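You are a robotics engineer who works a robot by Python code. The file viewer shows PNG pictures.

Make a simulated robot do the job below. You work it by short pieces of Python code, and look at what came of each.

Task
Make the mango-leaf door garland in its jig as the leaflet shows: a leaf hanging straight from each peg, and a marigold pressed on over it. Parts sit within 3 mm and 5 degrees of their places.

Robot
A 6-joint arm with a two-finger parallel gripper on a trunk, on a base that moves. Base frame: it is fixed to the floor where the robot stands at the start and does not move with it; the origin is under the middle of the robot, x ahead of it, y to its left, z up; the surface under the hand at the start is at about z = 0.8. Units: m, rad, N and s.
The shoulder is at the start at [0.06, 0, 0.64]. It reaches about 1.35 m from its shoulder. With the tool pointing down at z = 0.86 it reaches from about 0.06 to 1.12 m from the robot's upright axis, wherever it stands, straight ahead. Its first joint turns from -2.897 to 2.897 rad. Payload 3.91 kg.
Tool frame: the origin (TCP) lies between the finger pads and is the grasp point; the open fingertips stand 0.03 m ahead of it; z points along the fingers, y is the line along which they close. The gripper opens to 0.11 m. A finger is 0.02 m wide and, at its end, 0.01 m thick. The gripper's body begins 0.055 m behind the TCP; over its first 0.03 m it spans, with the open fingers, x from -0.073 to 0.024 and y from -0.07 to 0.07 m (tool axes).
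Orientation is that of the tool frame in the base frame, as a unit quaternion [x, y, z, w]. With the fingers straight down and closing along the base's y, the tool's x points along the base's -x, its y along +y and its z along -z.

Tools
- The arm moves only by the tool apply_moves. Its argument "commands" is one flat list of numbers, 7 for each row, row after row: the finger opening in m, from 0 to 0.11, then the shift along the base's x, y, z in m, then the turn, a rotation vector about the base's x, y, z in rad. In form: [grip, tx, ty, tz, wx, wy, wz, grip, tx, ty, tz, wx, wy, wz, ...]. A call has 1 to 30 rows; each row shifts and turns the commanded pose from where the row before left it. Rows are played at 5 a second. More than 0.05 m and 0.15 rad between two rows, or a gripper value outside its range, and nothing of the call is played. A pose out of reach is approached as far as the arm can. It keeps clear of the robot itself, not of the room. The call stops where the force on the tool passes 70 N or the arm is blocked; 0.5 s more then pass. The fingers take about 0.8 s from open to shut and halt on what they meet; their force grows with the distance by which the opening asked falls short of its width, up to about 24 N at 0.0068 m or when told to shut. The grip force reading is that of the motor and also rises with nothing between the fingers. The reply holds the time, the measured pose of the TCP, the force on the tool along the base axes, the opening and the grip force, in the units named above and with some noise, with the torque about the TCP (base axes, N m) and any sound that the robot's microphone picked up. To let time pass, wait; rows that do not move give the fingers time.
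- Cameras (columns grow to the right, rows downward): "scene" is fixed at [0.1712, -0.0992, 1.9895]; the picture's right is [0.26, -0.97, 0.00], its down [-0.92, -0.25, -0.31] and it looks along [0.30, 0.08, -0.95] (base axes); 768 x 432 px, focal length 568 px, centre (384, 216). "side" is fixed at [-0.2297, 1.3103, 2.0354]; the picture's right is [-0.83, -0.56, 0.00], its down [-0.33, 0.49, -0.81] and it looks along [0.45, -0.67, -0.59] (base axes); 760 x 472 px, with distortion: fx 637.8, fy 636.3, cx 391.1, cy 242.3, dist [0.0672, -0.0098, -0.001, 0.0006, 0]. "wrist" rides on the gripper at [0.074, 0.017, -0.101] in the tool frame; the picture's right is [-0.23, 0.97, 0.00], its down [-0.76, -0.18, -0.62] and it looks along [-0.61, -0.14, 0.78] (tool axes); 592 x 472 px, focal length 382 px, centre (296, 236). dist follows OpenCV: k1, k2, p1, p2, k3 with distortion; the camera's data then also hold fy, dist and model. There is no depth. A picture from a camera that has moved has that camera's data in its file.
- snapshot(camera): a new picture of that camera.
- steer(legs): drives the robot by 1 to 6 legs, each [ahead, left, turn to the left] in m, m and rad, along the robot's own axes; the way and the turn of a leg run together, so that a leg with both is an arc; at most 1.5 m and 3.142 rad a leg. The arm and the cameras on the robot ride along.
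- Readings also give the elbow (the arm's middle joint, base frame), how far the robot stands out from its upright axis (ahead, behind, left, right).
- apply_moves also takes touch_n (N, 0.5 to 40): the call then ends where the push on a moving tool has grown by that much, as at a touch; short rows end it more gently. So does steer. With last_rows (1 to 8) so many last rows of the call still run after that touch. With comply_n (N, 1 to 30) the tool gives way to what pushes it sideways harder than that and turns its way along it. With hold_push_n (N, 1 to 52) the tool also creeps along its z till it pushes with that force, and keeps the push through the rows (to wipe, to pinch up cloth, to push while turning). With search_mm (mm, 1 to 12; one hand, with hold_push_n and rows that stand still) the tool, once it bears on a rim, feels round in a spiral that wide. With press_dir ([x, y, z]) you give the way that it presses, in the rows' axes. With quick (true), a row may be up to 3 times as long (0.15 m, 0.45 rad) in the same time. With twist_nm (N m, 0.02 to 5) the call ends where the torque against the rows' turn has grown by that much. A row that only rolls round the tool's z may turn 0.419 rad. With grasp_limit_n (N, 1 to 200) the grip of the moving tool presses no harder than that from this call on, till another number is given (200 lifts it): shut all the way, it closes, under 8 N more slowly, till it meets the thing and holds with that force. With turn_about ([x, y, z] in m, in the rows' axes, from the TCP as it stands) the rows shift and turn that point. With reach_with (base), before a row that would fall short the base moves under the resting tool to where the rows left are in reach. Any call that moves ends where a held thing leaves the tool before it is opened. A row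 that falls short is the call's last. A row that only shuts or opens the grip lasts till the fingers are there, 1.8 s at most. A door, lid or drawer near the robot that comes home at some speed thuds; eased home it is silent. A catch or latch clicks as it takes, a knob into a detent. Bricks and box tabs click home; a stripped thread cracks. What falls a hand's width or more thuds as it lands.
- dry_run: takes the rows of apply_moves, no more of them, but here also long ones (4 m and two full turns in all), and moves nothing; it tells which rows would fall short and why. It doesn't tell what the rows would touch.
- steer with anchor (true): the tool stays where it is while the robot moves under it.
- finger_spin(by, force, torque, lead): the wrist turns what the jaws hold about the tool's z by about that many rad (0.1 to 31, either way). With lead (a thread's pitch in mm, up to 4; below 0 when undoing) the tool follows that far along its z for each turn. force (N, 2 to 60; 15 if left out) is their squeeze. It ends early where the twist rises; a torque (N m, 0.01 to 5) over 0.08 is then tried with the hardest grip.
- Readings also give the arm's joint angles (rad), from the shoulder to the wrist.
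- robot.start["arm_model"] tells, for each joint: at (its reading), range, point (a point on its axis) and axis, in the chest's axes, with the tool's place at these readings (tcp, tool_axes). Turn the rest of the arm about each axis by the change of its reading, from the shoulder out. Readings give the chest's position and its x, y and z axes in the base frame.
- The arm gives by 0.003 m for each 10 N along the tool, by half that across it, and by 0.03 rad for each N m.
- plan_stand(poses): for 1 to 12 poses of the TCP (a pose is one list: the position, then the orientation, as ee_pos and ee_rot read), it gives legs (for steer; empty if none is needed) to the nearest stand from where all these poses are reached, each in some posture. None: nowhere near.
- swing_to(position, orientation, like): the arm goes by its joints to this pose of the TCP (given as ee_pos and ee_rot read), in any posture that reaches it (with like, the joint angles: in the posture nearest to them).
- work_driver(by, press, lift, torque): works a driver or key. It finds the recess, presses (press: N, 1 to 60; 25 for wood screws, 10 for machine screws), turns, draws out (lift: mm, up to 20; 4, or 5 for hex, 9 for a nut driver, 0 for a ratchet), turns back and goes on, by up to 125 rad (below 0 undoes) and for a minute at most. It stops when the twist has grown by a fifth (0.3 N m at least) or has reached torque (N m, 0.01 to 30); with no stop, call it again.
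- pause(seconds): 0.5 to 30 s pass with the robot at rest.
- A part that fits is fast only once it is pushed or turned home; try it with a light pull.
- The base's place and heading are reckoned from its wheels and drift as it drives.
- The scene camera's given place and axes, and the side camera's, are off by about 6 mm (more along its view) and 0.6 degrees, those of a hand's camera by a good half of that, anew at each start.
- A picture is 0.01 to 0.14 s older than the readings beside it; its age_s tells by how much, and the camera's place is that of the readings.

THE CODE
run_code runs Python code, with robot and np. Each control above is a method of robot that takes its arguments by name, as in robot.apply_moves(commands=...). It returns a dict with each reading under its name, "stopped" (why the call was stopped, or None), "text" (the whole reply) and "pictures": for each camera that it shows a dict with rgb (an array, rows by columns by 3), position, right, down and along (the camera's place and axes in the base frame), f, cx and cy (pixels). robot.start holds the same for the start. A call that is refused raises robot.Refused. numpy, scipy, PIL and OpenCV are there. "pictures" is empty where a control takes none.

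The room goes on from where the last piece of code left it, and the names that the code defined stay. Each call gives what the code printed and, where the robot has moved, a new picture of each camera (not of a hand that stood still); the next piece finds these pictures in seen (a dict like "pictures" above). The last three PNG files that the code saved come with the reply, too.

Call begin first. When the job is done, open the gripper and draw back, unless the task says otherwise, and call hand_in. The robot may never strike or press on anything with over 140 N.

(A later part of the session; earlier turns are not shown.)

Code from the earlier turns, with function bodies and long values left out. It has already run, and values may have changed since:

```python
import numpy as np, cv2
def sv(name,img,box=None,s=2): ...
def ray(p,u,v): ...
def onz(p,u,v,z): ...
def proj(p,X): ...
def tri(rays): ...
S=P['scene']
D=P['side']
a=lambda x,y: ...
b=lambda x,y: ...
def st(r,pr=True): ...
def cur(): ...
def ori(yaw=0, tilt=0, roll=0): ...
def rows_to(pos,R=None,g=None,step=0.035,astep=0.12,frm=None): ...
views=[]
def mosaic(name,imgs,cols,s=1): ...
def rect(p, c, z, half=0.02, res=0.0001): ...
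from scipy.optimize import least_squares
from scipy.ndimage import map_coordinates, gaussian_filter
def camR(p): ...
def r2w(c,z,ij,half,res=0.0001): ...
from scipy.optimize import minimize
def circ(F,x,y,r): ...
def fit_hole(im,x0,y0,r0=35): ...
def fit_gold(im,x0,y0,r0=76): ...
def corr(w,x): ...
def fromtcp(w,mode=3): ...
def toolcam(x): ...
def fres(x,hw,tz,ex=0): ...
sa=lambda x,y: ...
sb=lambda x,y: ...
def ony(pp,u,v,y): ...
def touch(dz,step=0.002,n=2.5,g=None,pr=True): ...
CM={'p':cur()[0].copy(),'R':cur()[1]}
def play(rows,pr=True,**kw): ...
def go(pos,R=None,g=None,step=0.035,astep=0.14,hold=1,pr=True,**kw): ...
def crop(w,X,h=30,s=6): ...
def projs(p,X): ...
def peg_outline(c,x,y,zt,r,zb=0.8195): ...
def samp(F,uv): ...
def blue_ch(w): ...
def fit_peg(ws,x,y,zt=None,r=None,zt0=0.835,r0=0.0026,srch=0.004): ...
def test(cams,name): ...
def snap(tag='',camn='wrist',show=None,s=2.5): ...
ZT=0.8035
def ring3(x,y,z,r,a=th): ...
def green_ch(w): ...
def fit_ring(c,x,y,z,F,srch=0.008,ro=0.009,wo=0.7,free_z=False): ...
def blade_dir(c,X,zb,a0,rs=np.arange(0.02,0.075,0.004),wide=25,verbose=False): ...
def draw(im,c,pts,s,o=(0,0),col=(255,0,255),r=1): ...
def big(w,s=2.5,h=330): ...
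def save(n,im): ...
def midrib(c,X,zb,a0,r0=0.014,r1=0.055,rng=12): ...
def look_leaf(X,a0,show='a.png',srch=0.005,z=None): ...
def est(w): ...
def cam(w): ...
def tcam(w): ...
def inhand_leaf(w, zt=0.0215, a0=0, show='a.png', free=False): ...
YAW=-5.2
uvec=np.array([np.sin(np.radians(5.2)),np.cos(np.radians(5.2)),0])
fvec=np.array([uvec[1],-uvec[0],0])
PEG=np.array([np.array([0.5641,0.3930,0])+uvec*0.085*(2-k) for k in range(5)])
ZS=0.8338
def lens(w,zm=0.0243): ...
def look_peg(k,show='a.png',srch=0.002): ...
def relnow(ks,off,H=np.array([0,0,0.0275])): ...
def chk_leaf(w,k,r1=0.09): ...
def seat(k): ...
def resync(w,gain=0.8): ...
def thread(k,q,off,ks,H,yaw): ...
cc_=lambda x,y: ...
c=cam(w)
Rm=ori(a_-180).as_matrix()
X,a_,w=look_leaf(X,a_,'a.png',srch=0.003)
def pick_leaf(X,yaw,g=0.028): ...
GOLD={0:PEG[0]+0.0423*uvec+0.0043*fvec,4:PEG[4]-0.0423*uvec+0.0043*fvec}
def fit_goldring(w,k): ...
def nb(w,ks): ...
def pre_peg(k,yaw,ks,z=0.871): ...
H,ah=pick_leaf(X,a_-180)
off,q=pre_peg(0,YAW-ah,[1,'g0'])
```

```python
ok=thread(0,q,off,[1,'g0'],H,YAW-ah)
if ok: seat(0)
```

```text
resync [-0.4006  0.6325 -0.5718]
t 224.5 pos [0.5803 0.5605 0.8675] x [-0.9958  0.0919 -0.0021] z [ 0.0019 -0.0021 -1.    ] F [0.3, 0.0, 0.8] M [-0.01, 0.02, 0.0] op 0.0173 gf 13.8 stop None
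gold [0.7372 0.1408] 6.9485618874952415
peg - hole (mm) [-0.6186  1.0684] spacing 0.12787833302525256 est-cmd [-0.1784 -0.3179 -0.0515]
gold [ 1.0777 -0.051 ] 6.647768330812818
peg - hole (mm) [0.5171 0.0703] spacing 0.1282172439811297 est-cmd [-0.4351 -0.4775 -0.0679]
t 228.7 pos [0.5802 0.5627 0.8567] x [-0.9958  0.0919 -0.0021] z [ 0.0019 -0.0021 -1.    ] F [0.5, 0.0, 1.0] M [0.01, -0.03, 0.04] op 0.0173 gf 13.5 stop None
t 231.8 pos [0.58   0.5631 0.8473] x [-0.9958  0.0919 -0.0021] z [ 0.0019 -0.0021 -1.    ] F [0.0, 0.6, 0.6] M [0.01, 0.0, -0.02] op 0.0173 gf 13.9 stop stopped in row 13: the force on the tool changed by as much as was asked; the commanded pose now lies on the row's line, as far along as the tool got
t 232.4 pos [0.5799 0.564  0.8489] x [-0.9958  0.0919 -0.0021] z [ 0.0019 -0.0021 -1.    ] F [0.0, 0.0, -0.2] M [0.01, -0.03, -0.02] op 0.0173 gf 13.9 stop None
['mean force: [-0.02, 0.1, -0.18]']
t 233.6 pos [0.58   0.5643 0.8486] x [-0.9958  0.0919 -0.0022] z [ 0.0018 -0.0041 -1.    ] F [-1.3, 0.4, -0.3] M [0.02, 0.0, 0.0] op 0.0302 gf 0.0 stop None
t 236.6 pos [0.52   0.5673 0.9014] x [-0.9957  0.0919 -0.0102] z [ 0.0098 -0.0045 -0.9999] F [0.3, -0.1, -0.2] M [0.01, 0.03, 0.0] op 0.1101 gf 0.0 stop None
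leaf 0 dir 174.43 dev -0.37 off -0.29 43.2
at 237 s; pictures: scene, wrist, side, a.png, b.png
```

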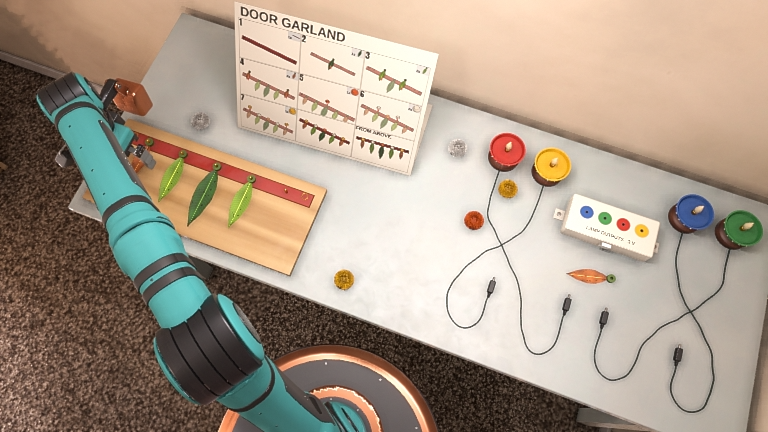

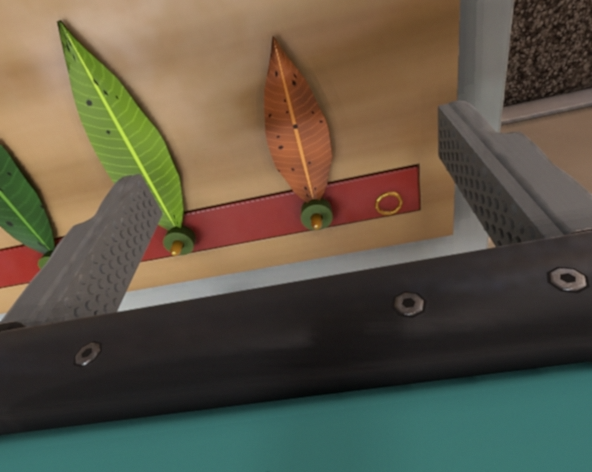

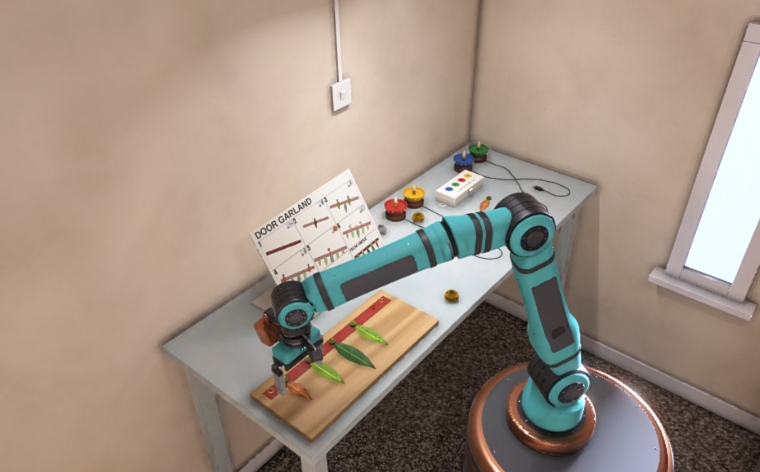

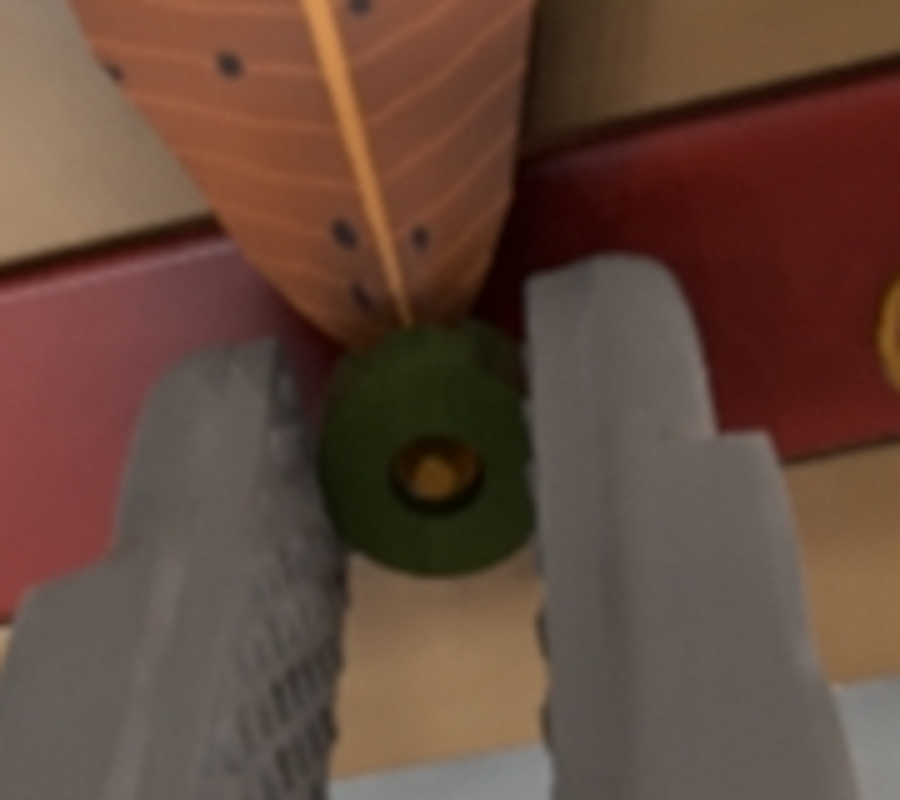

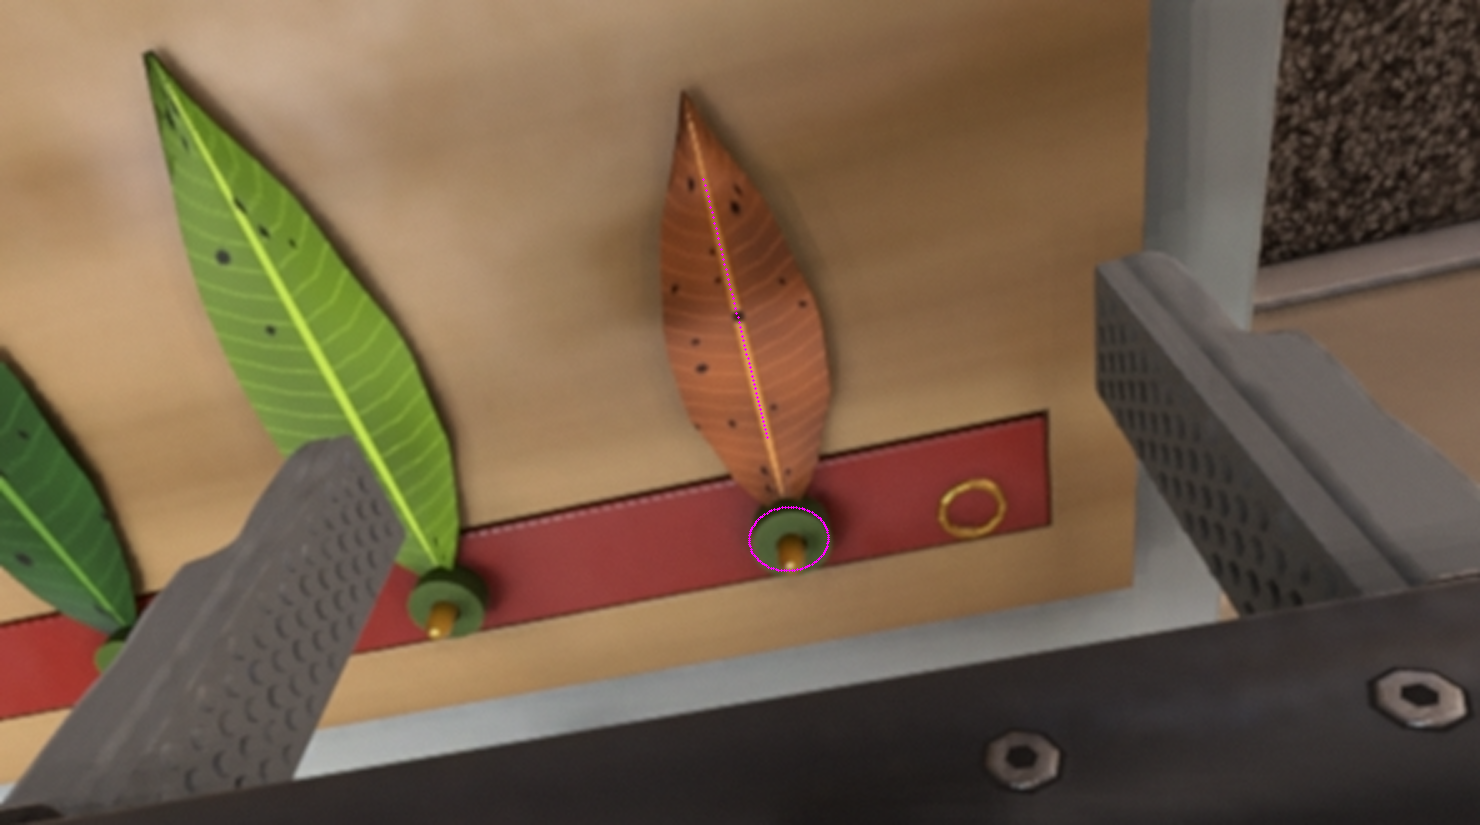

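```python
go([0.50,0.45,0.93],ori(YAW),pr=False,hold=0)
go([0.50,-0.25,0.93],ori(-30),step=0.045,pr=False,g=0.06,hold=0)
go([0.535,-0.47,0.93],ori(-81),pr=False,g=0.06,hold=0)
go([0.54,-0.475,0.895],ori(-81),g=0.06,hold=4)
resync(snap('s'),0.5)
X,a_,w=look_leaf([0.548,-0.503],99,'a.png',srch=0.012)
```

```text
t 246.5 pos [ 0.5403 -0.476   0.8963] x [-0.1606  0.987  -0.0018] z [ 0.0043 -0.0011 -1.    ] F [0.3, 0.6, -0.4] M [0.01, 0.0, 0.0] op 0.06 gf 0.0 stop None
resync [ 0.6767 -1.3681  1.0726]
ring [ 0.548  -0.5042  0.8095] 28.9 dir 99.01 off -0.22 44.4
at 247 s; pictures: scene, wrist, side, a.png
```

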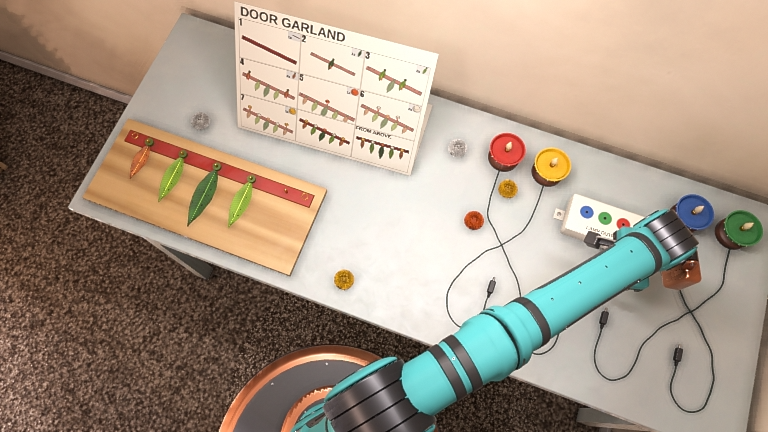

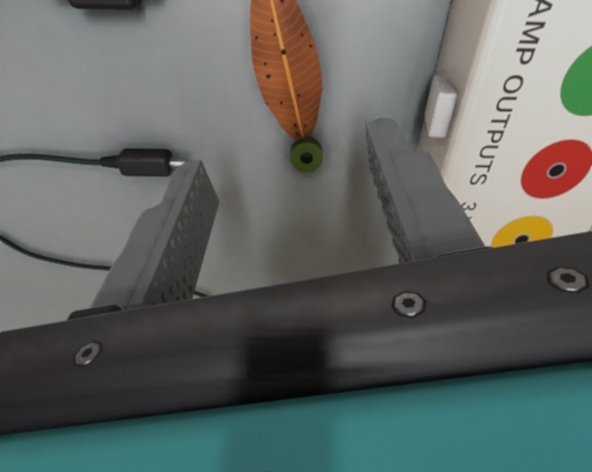

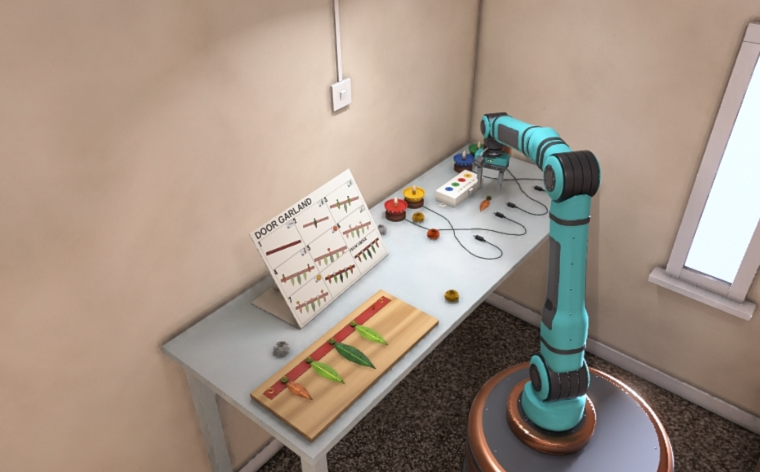

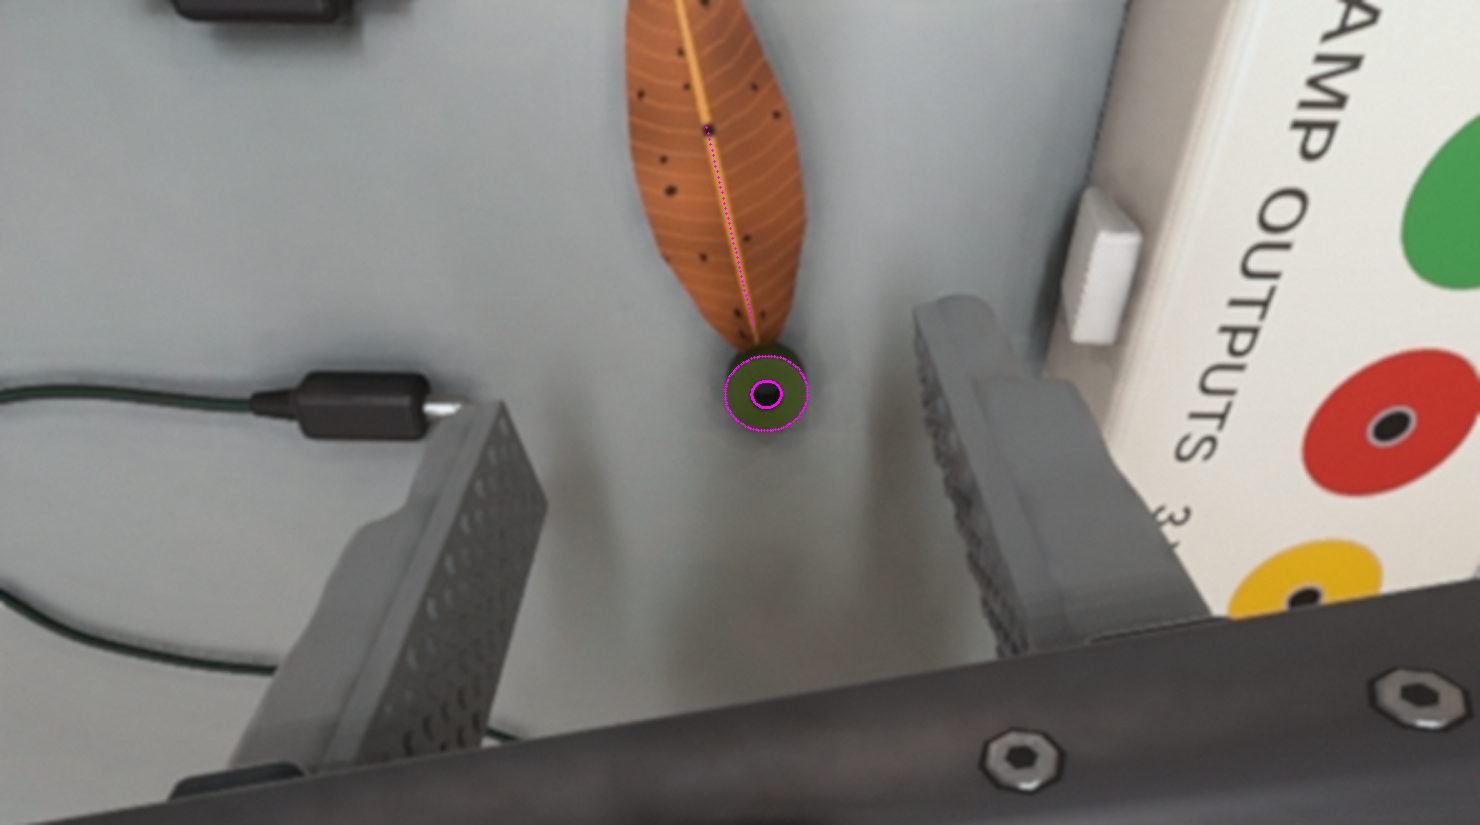

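```python
print('switch',onz(cam(w),1065/2.5,290/2.5,0.825),onz(cam(w),1075/2.5,340/2.5,0.845))
go([X[0],X[1],0.875],ori(a_-180),g=0.028,step=0.015,hold=1,pr=False)
go([X[0],X[1],0.85],ori(a_-180),g=0.028,step=0.008,hold=4)
X1=X.copy(); X,a_,w=look_leaf(X,a_,'b.png',srch=0.003)
assert np.linalg.norm(X-X1)<0.003
H,ah=pick_leaf(X,a_-180)
go([0.53,-0.49,0.925],pr=False,step=0.02,hold=0)
go([0.50,-0.2,0.925],ori(YAW-ah),pr=False,hold=0,astep=0.1)
go([0.52,0.2,0.91],ori(YAW-ah),pr=False,hold=0)
off,q=pre_peg(4,YAW-ah,[3,'g4'])
inhand_leaf(views[-1],show=None)
```

```text
switch [ 0.6046 -0.4787  0.825 ] [ 0.601  -0.4794  0.845 ]
t 249.3 pos [ 0.5478 -0.5051  0.8504] x [-0.1622  0.9868 -0.0028] z [ 0.0002 -0.0028 -1.    ] F [0.3, 0.3, -0.3] M [0.01, -0.01, -0.01] op 0.0282 gf 0.0 stop None
ring [ 0.5474 -0.5035  0.8095] 29.2 dir 98.71 off -0.24 52.8
t 253.1 pos [ 0.5483 -0.5037  0.8301] x [-0.1551  0.9879  0.0013] z [ 0.0013  0.0015 -1.    ] F [0.4, -0.4, -0.3] M [0.02, -0.02, -0.02] op 0.0282 gf 0.0 stop stopped in row 10: the force on the tool changed by as much as was asked; the commanded pose now lies on the row's line, as far along as the tool got
t 254.9 pos [ 0.5484 -0.5035  0.8305] x [-0.1551  0.9879 -0.0056] z [ 0.0004 -0.0056 -1.    ] F [-0.4, -0.7, 0.5] M [0.02, 0.01, -0.02] op 0.0173 gf 13.2 stop None
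in hand (x,-y,-z) [-0.0004  0.0003 -0.0215] 13.7 dir -0.15 off -0.43 45.1
t 257.0 pos [ 0.5466 -0.5032  0.8816] x [-0.1551  0.9879 -0.0056] z [ 0.0004 -0.0056 -1.    ] F [-0.9, 0.0, -0.2] M [-0.02, 0.01, 0.0] op 0.0173 gf 13.6 stop None
in hand (x,-y,-z) [-0.0003  0.0003 -0.0215] 11.7 dir -0.17 off -0.43 45.1
lens [ 0.0007 -0.0005  0.0243]
t 267.7 pos [0.5283 0.227  0.8708] x [-0.9959  0.0899 -0.01  ] z [ 0.01   -0.0004 -1.    ] F [0.3, 0.1, 0.7] M [0.01, -0.01, 0.01] op 0.0173 gf 12.9 stop None
resync [ 1.4074 -0.8322  0.0127]
peg [0.5483 0.2246] 0.091 rel [ 0.0207 -0.0025 -0.0372] -> cmd [0.548  0.2247]
gold [-0.6286  1.0495] 4.434405731270514
off [-0.0031  0.0002] self [-0.0009  0.0009] lens [-0.     -0.0001  0.0243]
in hand (x,-y,-z) [-0.0001  0.0001 -0.0215] 11.6 dir -0.17 off -0.26 42.5
at 268 s; pictures: scene, wrist, side, b.png, c.png, a.png
```

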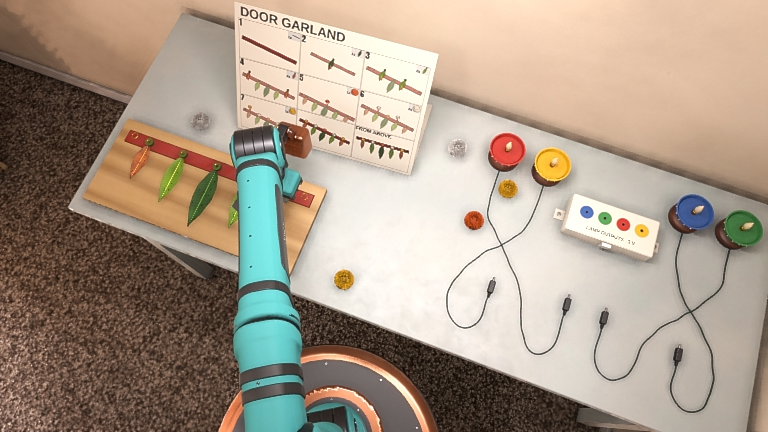

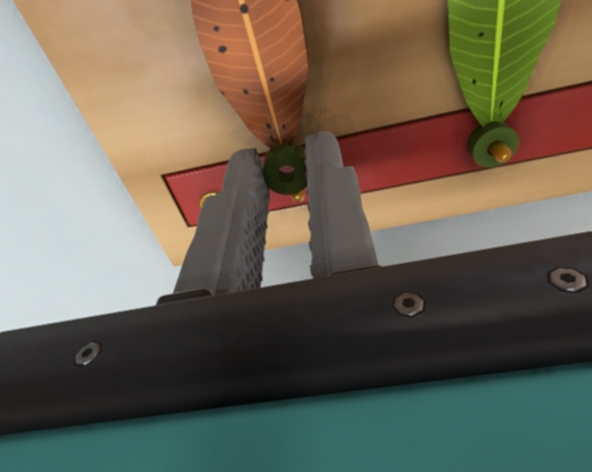

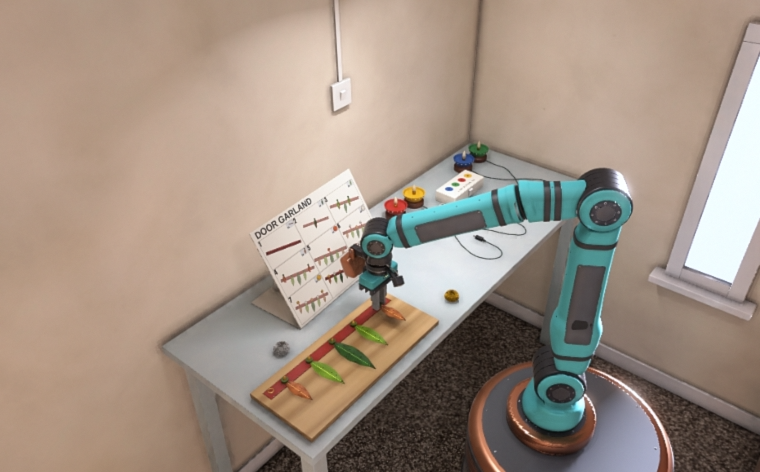

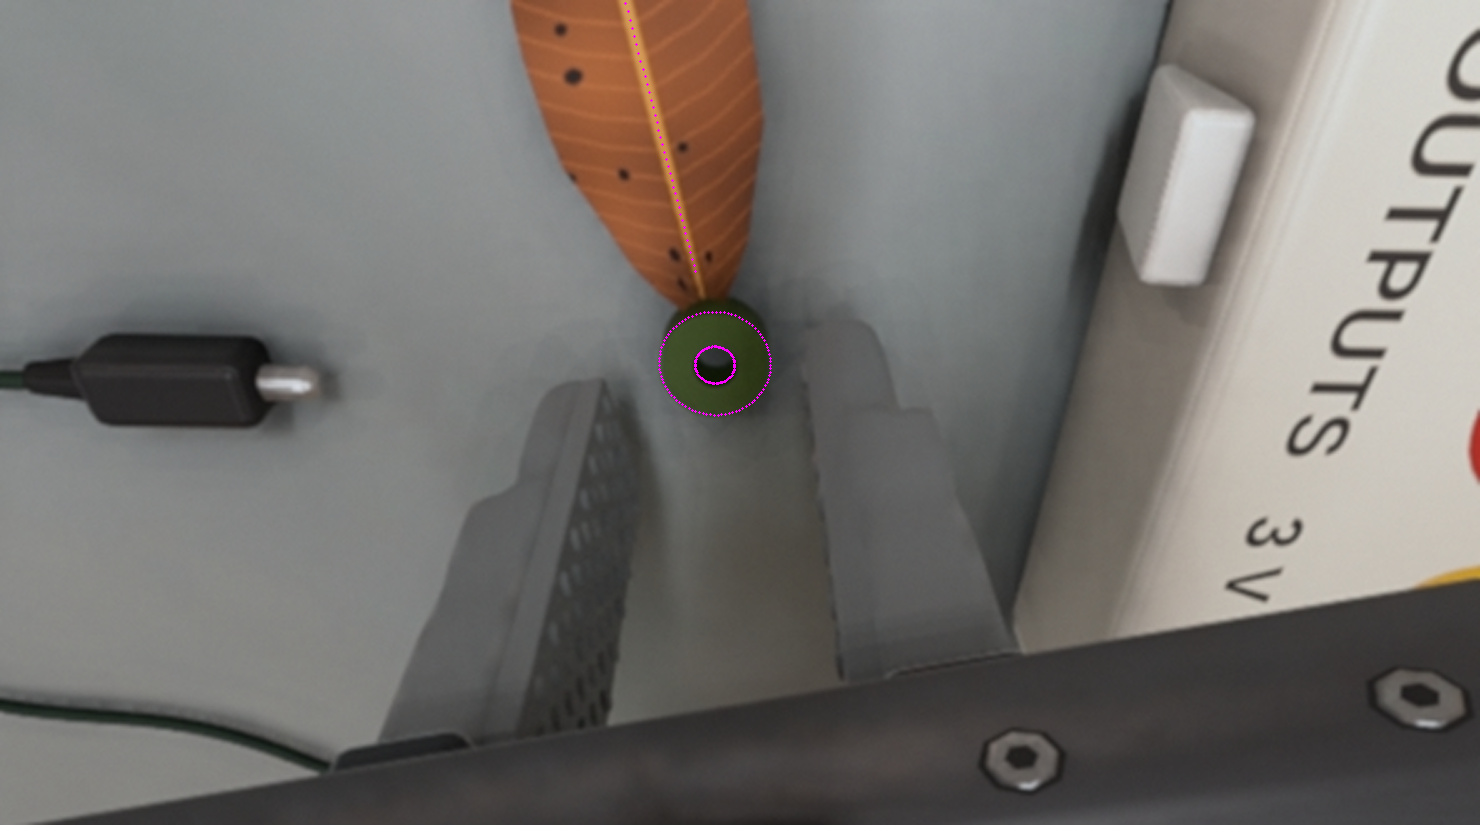

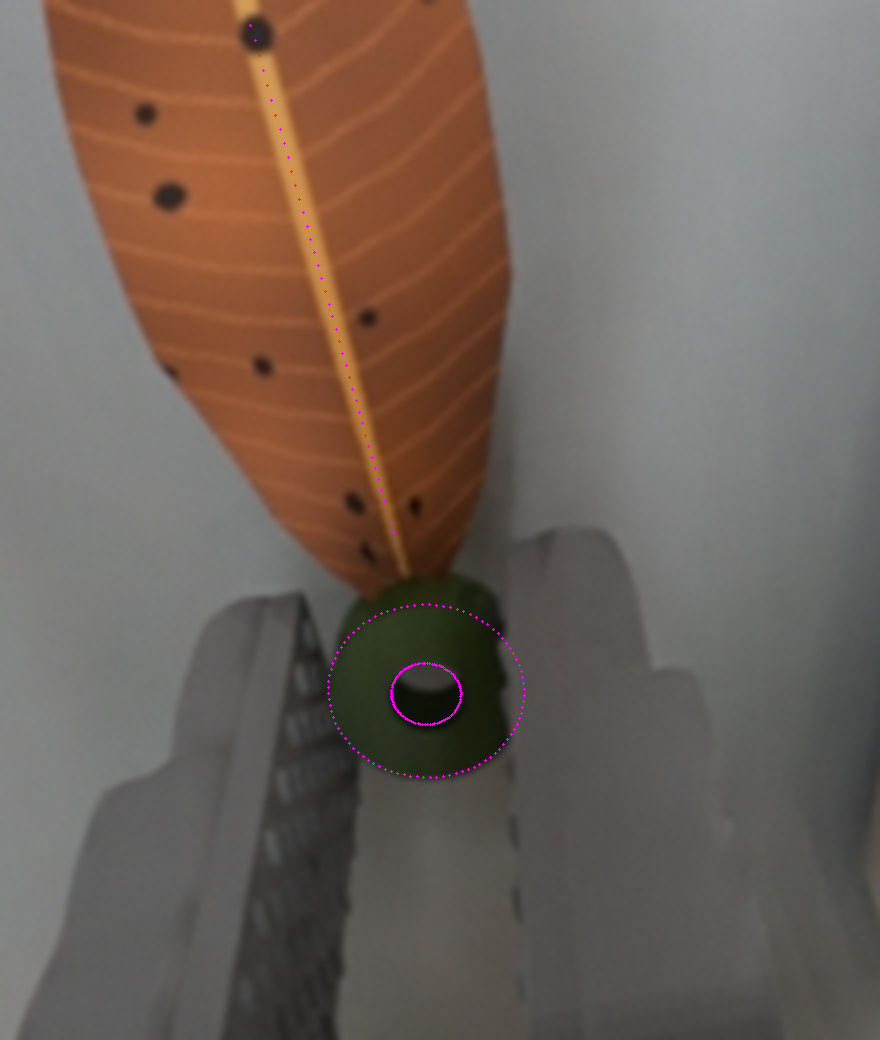

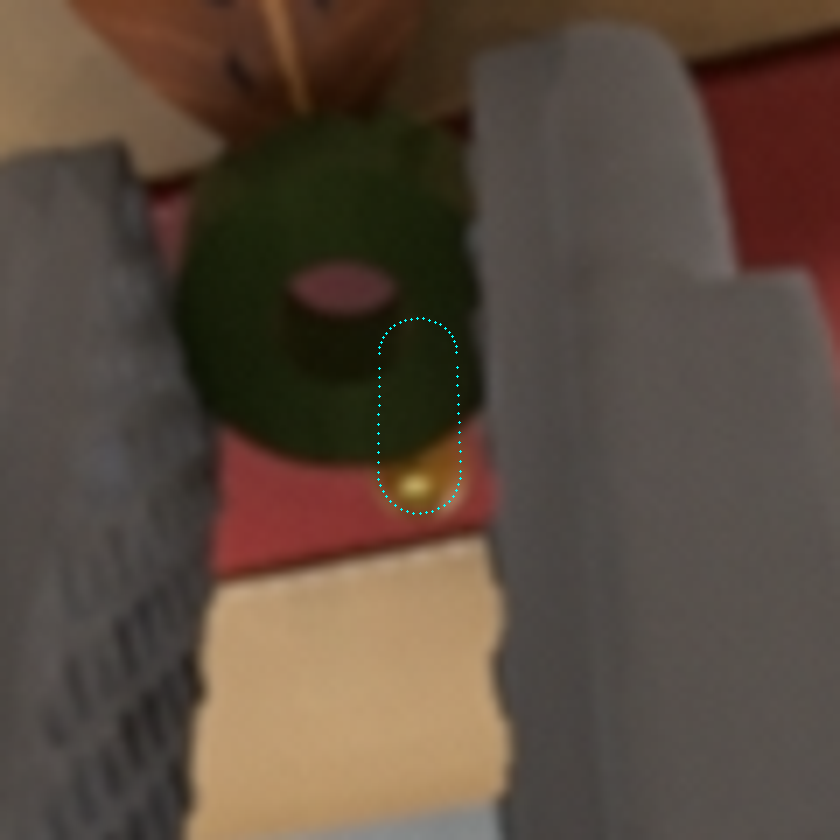

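```python
H=np.array([-0.0001,-0.0001,0.0275])
ok=thread(4,q,off,[3,'g4'],H,YAW-ah)
if ok: seat(4)
```

```text
resync [ 0.563  -0.3329  0.0051]
t 269.8 pos [0.5485 0.2252 0.869 ] x [-0.9959  0.0899 -0.01  ] z [ 0.01   -0.0004 -1.    ] F [-0.2, 0.4, -0.2] M [0.01, 0.0, 0.01] op 0.0173 gf 13.6 stop None
gold [0.1622 1.0908] 7.786348571782544
peg - hole (mm) [0.3905 0.2345] spacing 0.12620459640433862 est-cmd [-0.2218 -0.2486  0.1146]
t 273.1 pos [0.5467 0.2241 0.8564] x [-0.9959  0.0899 -0.01  ] z [ 0.01   -0.0004 -1.    ] F [0.3, -0.4, 0.1] M [-0.01, -0.01, -0.02] op 0.0173 gf 12.7 stop None
t 276.4 pos [0.5481 0.2255 0.8468] x [-0.9961  0.0879 -0.008 ] z [ 0.008  -0.0004 -1.    ] F [-0.2, -0.4, 1.9] M [0.02, 0.02, 0.02] op 0.0173 gf 13.1 stop stopped in row 14: the force on the tool changed by as much as was asked; the commanded pose now lies on the row's line, as far along as the tool got
t 277.0 pos [0.5481 0.2255 0.8468] x [-0.9959  0.0899 -0.008 ] z [ 0.008  -0.0004 -1.    ] F [0.2, 0.1, 1.1] M [-0.02, 0.0, 0.01] op 0.0173 gf 13.0 stop None
['mean force: [0.12, -0.21, 0.66]']
t 277.9 pos [0.5481 0.2252 0.8463] x [-0.9961  0.0879 -0.0062] z [ 0.0058 -0.0043 -1.    ] F [0.0, -0.1, -0.1] M [-0.03, 0.01, -0.01] op 0.0305 gf 0.1 stop None
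t 280.8 pos [0.4884 0.2285 0.9017] x [-0.9961  0.0879 -0.0062] z [ 0.0058 -0.0043 -1.    ] F [0.3, 0.5, -0.6] M [0.0, -0.01, -0.02] op 0.1098 gf 0.1 stop None
leaf 4 dir 174.35 dev -0.45 off -1.28 44.5
at 281 s; pictures: scene, wrist, side, a.png, b.png
```

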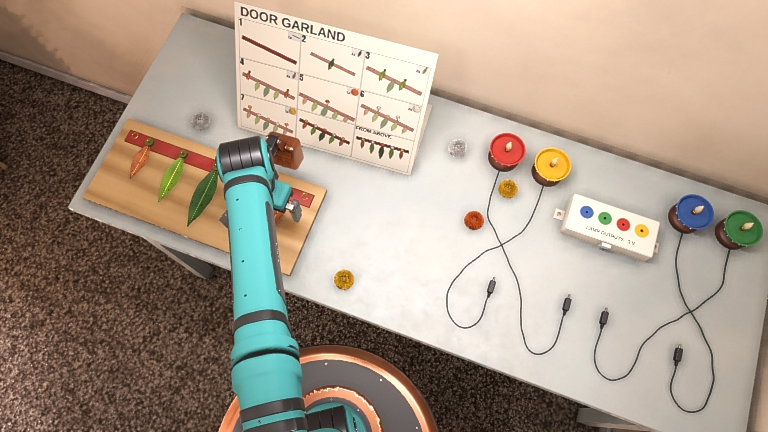

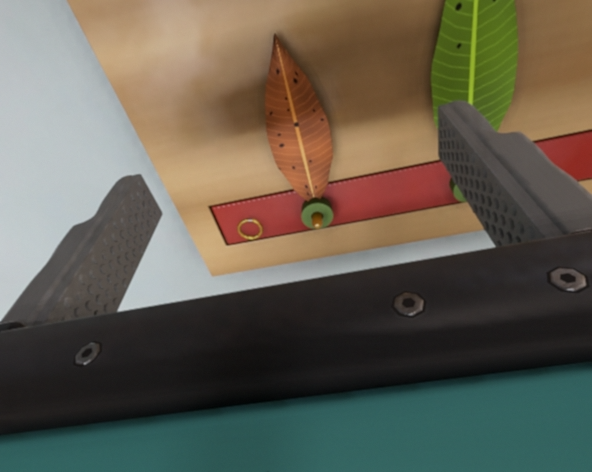

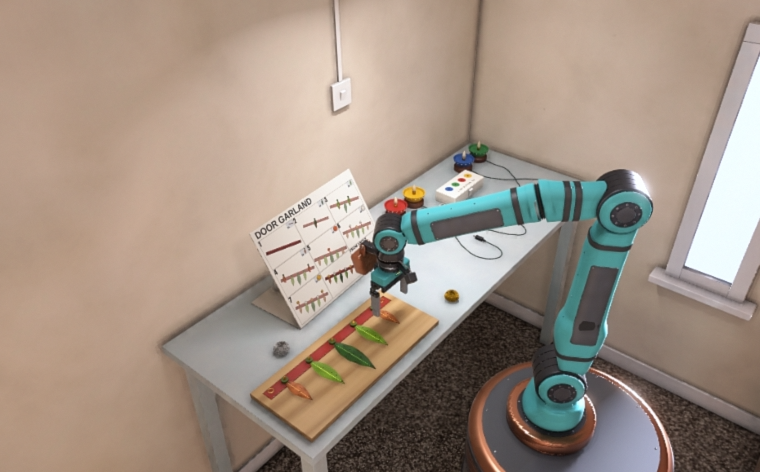

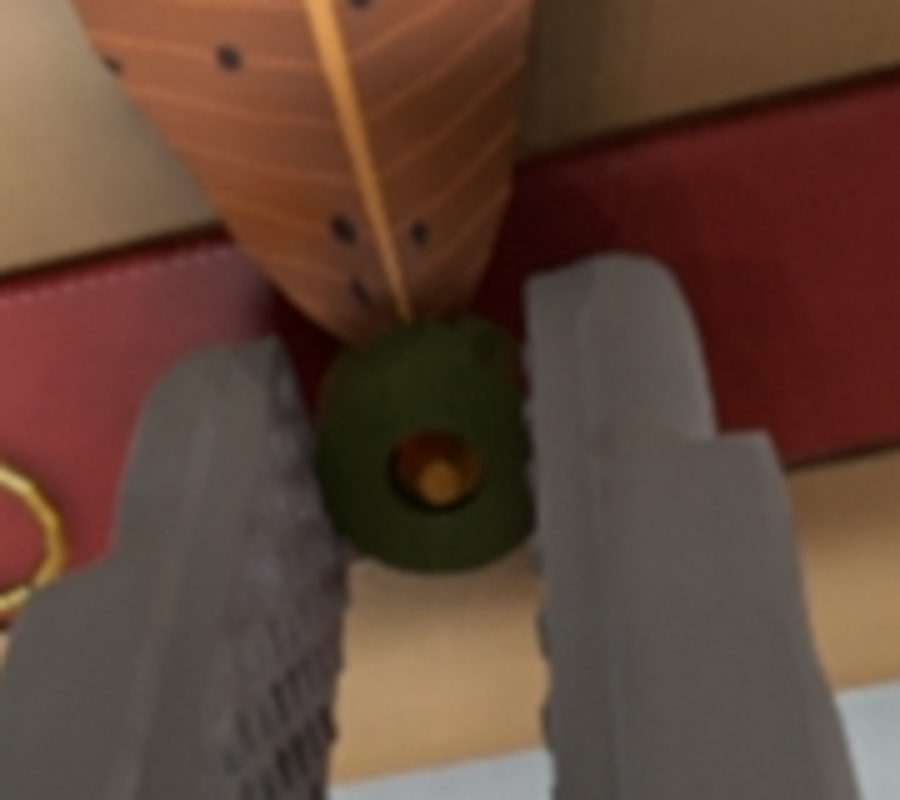

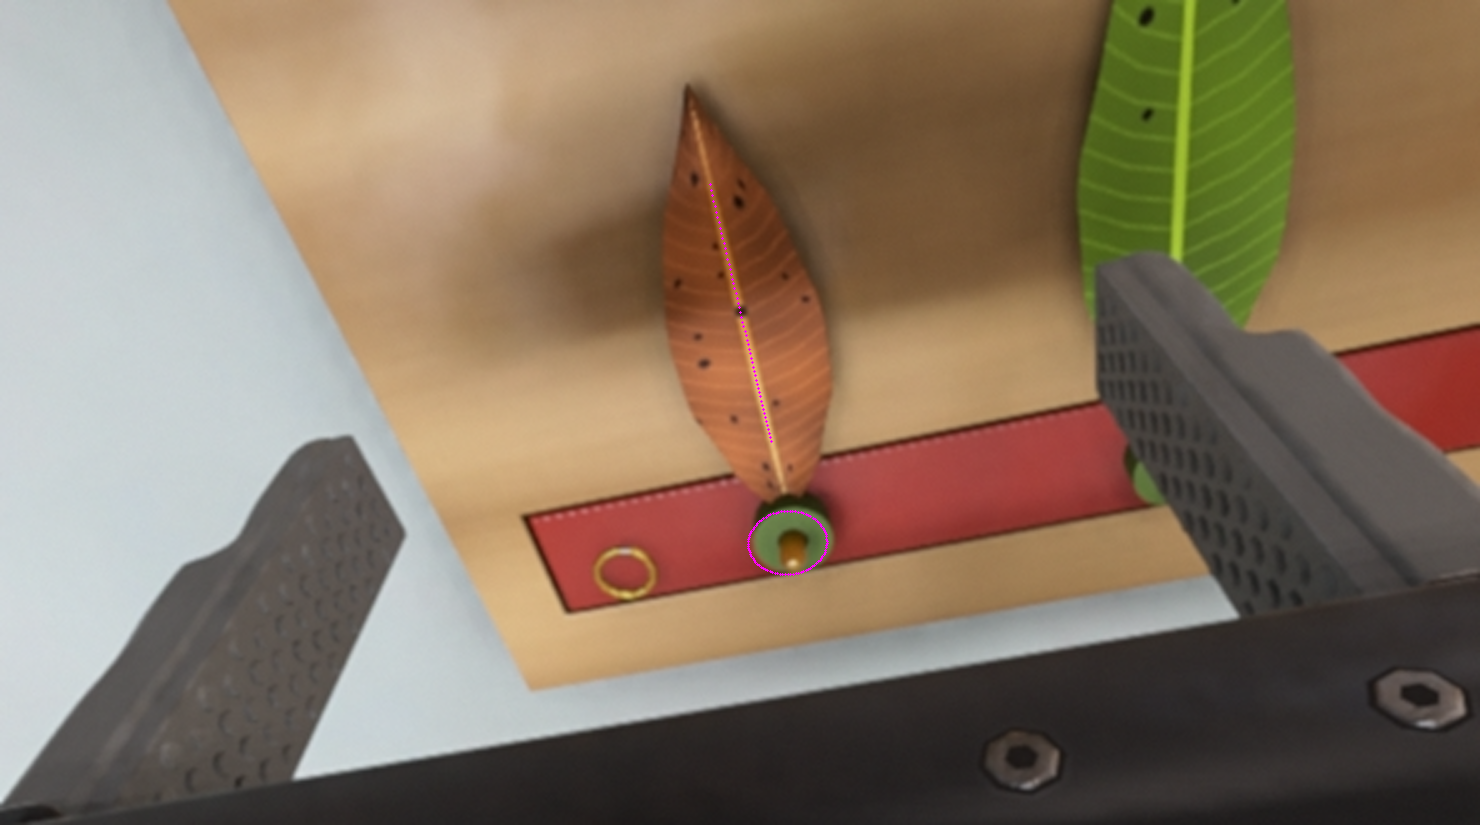

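```python
M0=np.array([0.598,-0.195,0.815])
mv=[]
go([0.52,0.0,0.92],ori(0),pr=False,hold=0)
for yaw,back,z,tl in [(0,0.03,0.885,0),(0,-0.045,0.90,-18),(-70,0.02,0.895,0),(70,0.02,0.895,0)]:
    R=ori(yaw,tl); xt=ori(yaw).as_matrix()[:,0]
    p=M0+back*xt
    go([p[0],p[1],z],R,hold=5,pr=False)
    w=snap('mg'); resync(w,0.3); mv.append(w)
mosaic('a.png',[crop(w,M0,90,4)[0] for w in mv],2)
```

```text
resync [ 0.879  -0.7011  1.5132]
resync [0.681  0.8613 0.7848]
resync [-0.9403 -0.3085  0.4355]
resync [-1.4077 -0.5895  0.5963]
at 295 s; pictures: scene, wrist, side, a.png
```

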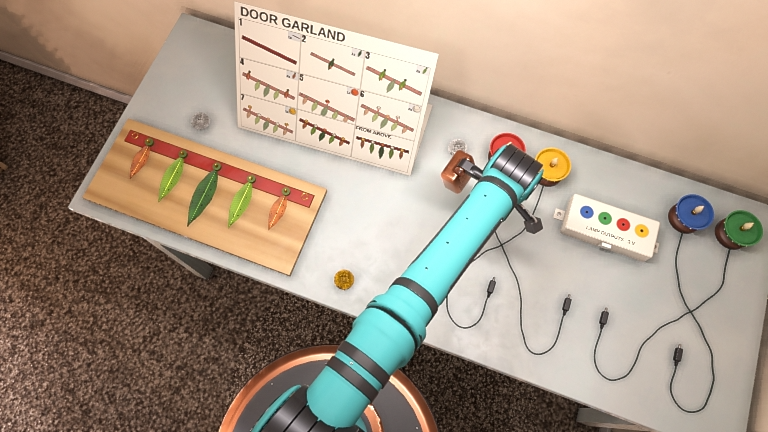

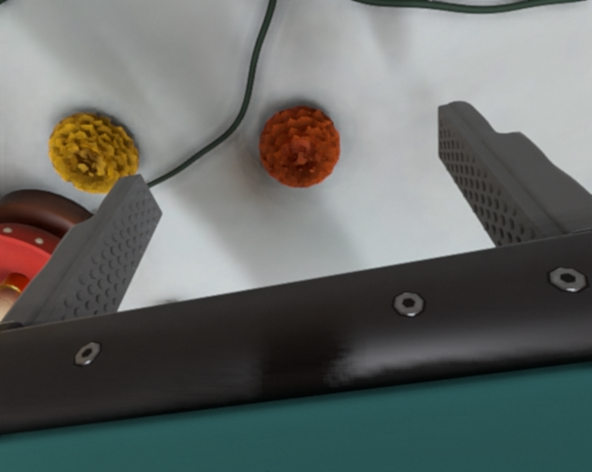

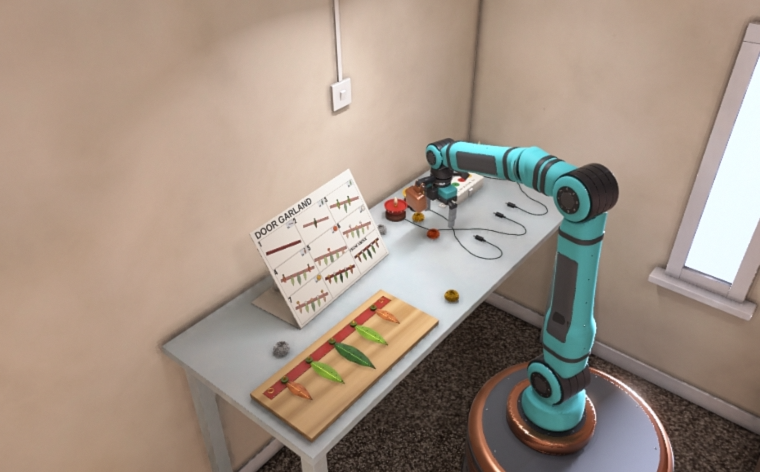

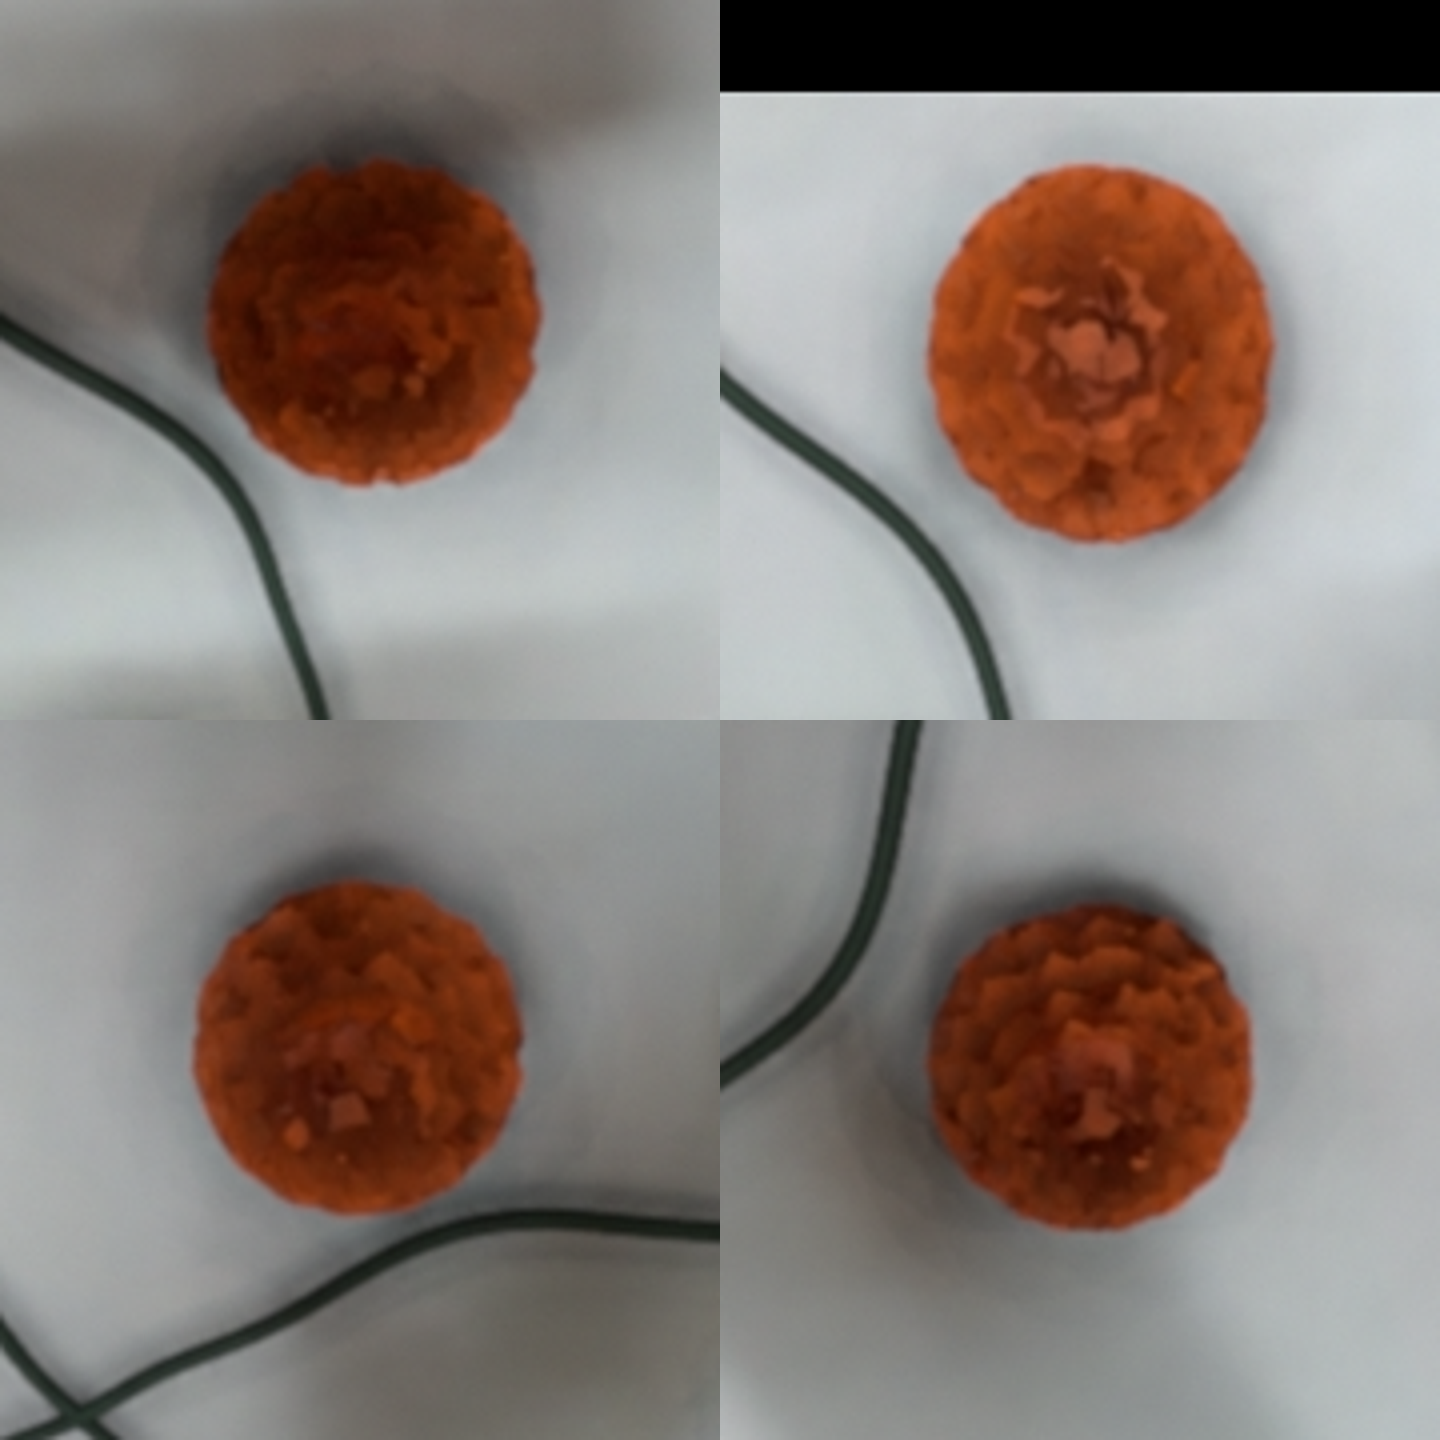

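```python
def contour_col(w,c,X):
    im=cv2.resize(w['rgb'],None,fx=3,fy=3,interpolation=cv2.INTER_CUBIC).astype(float)
    F=gaussian_filter((im[...,0]-im[...,2])/(im[...,0]+im[...,2]+10),1.5)
    m=(F>0.33).astype(np.uint8); m=cv2.morphologyEx(m,cv2.MORPH_CLOSE,np.ones((7,7),np.uint8))
    n,lab=cv2.connectedComponents(m); u=proj(c,X)*3; l=lab[int(u[1]),int(u[0])]
    cn=max(cv2.findContours((lab==l).astype(np.uint8),cv2.RETR_EXTERNAL,cv2.CHAIN_APPROX_NONE)[0],key=len)[:,0,:]
    return (cn[::4]+0.5)/3
def dirs(c,uv):
    return c['along']+((uv[:,0]-c['cx'])/c['f'])[:,None]*c['right']+((uv[:,1]-c['cy'])/c['f'])[:,None]*c['down']
def ell_res(c,uv,X,a_,h):
    s=np.array([1,1,a_/h]); d=dirs(c,uv)*s; d/=np.linalg.norm(d,axis=1)[:,None]; v=(np.array(X)-c['position'])*s
    return (np.linalg.norm(np.cross(d,v),axis=1)-a_)*1e3
cs=[cam(w) for w in mv]; cn=[contour_col(w,c,M0) for w,c in zip(mv,cs)]
s=least_squares(lambda v:np.concatenate([ell_res(c,u,v[:3],v[3],v[4]) for c,u in zip(cs,cn)]),[*M0,0.02,0.013],x_scale=0.001)
print(s.x,np.sqrt(np.mean(s.fun**2))); ME=s.x.copy()
for c,u in zip(cs,cn):
    t=least_squares(lambda v:ell_res(c,u,[v[0],v[1],ME[2]],v[2],ME[4]),[*ME[:2],ME[3]],x_scale=0.001); print(t.x,np.sqrt(np.mean(t.fun**2)))
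save('a.png',rect(cs[1],ME,ZT+0.002,0.07,0.0002))
```

```text
[ 0.5977 -0.1931  0.8093  0.0213  0.0194] 0.5167178421317452
[ 0.5967 -0.1929  0.0212] 0.3340878058234101
[ 0.5983 -0.1931  0.0212] 0.17123908517622105
[ 0.5976 -0.1938  0.0213] 0.19558256233929694
[ 0.598  -0.1927  0.0213] 0.24203398317989536
at 295 s; pictures: a.png
```

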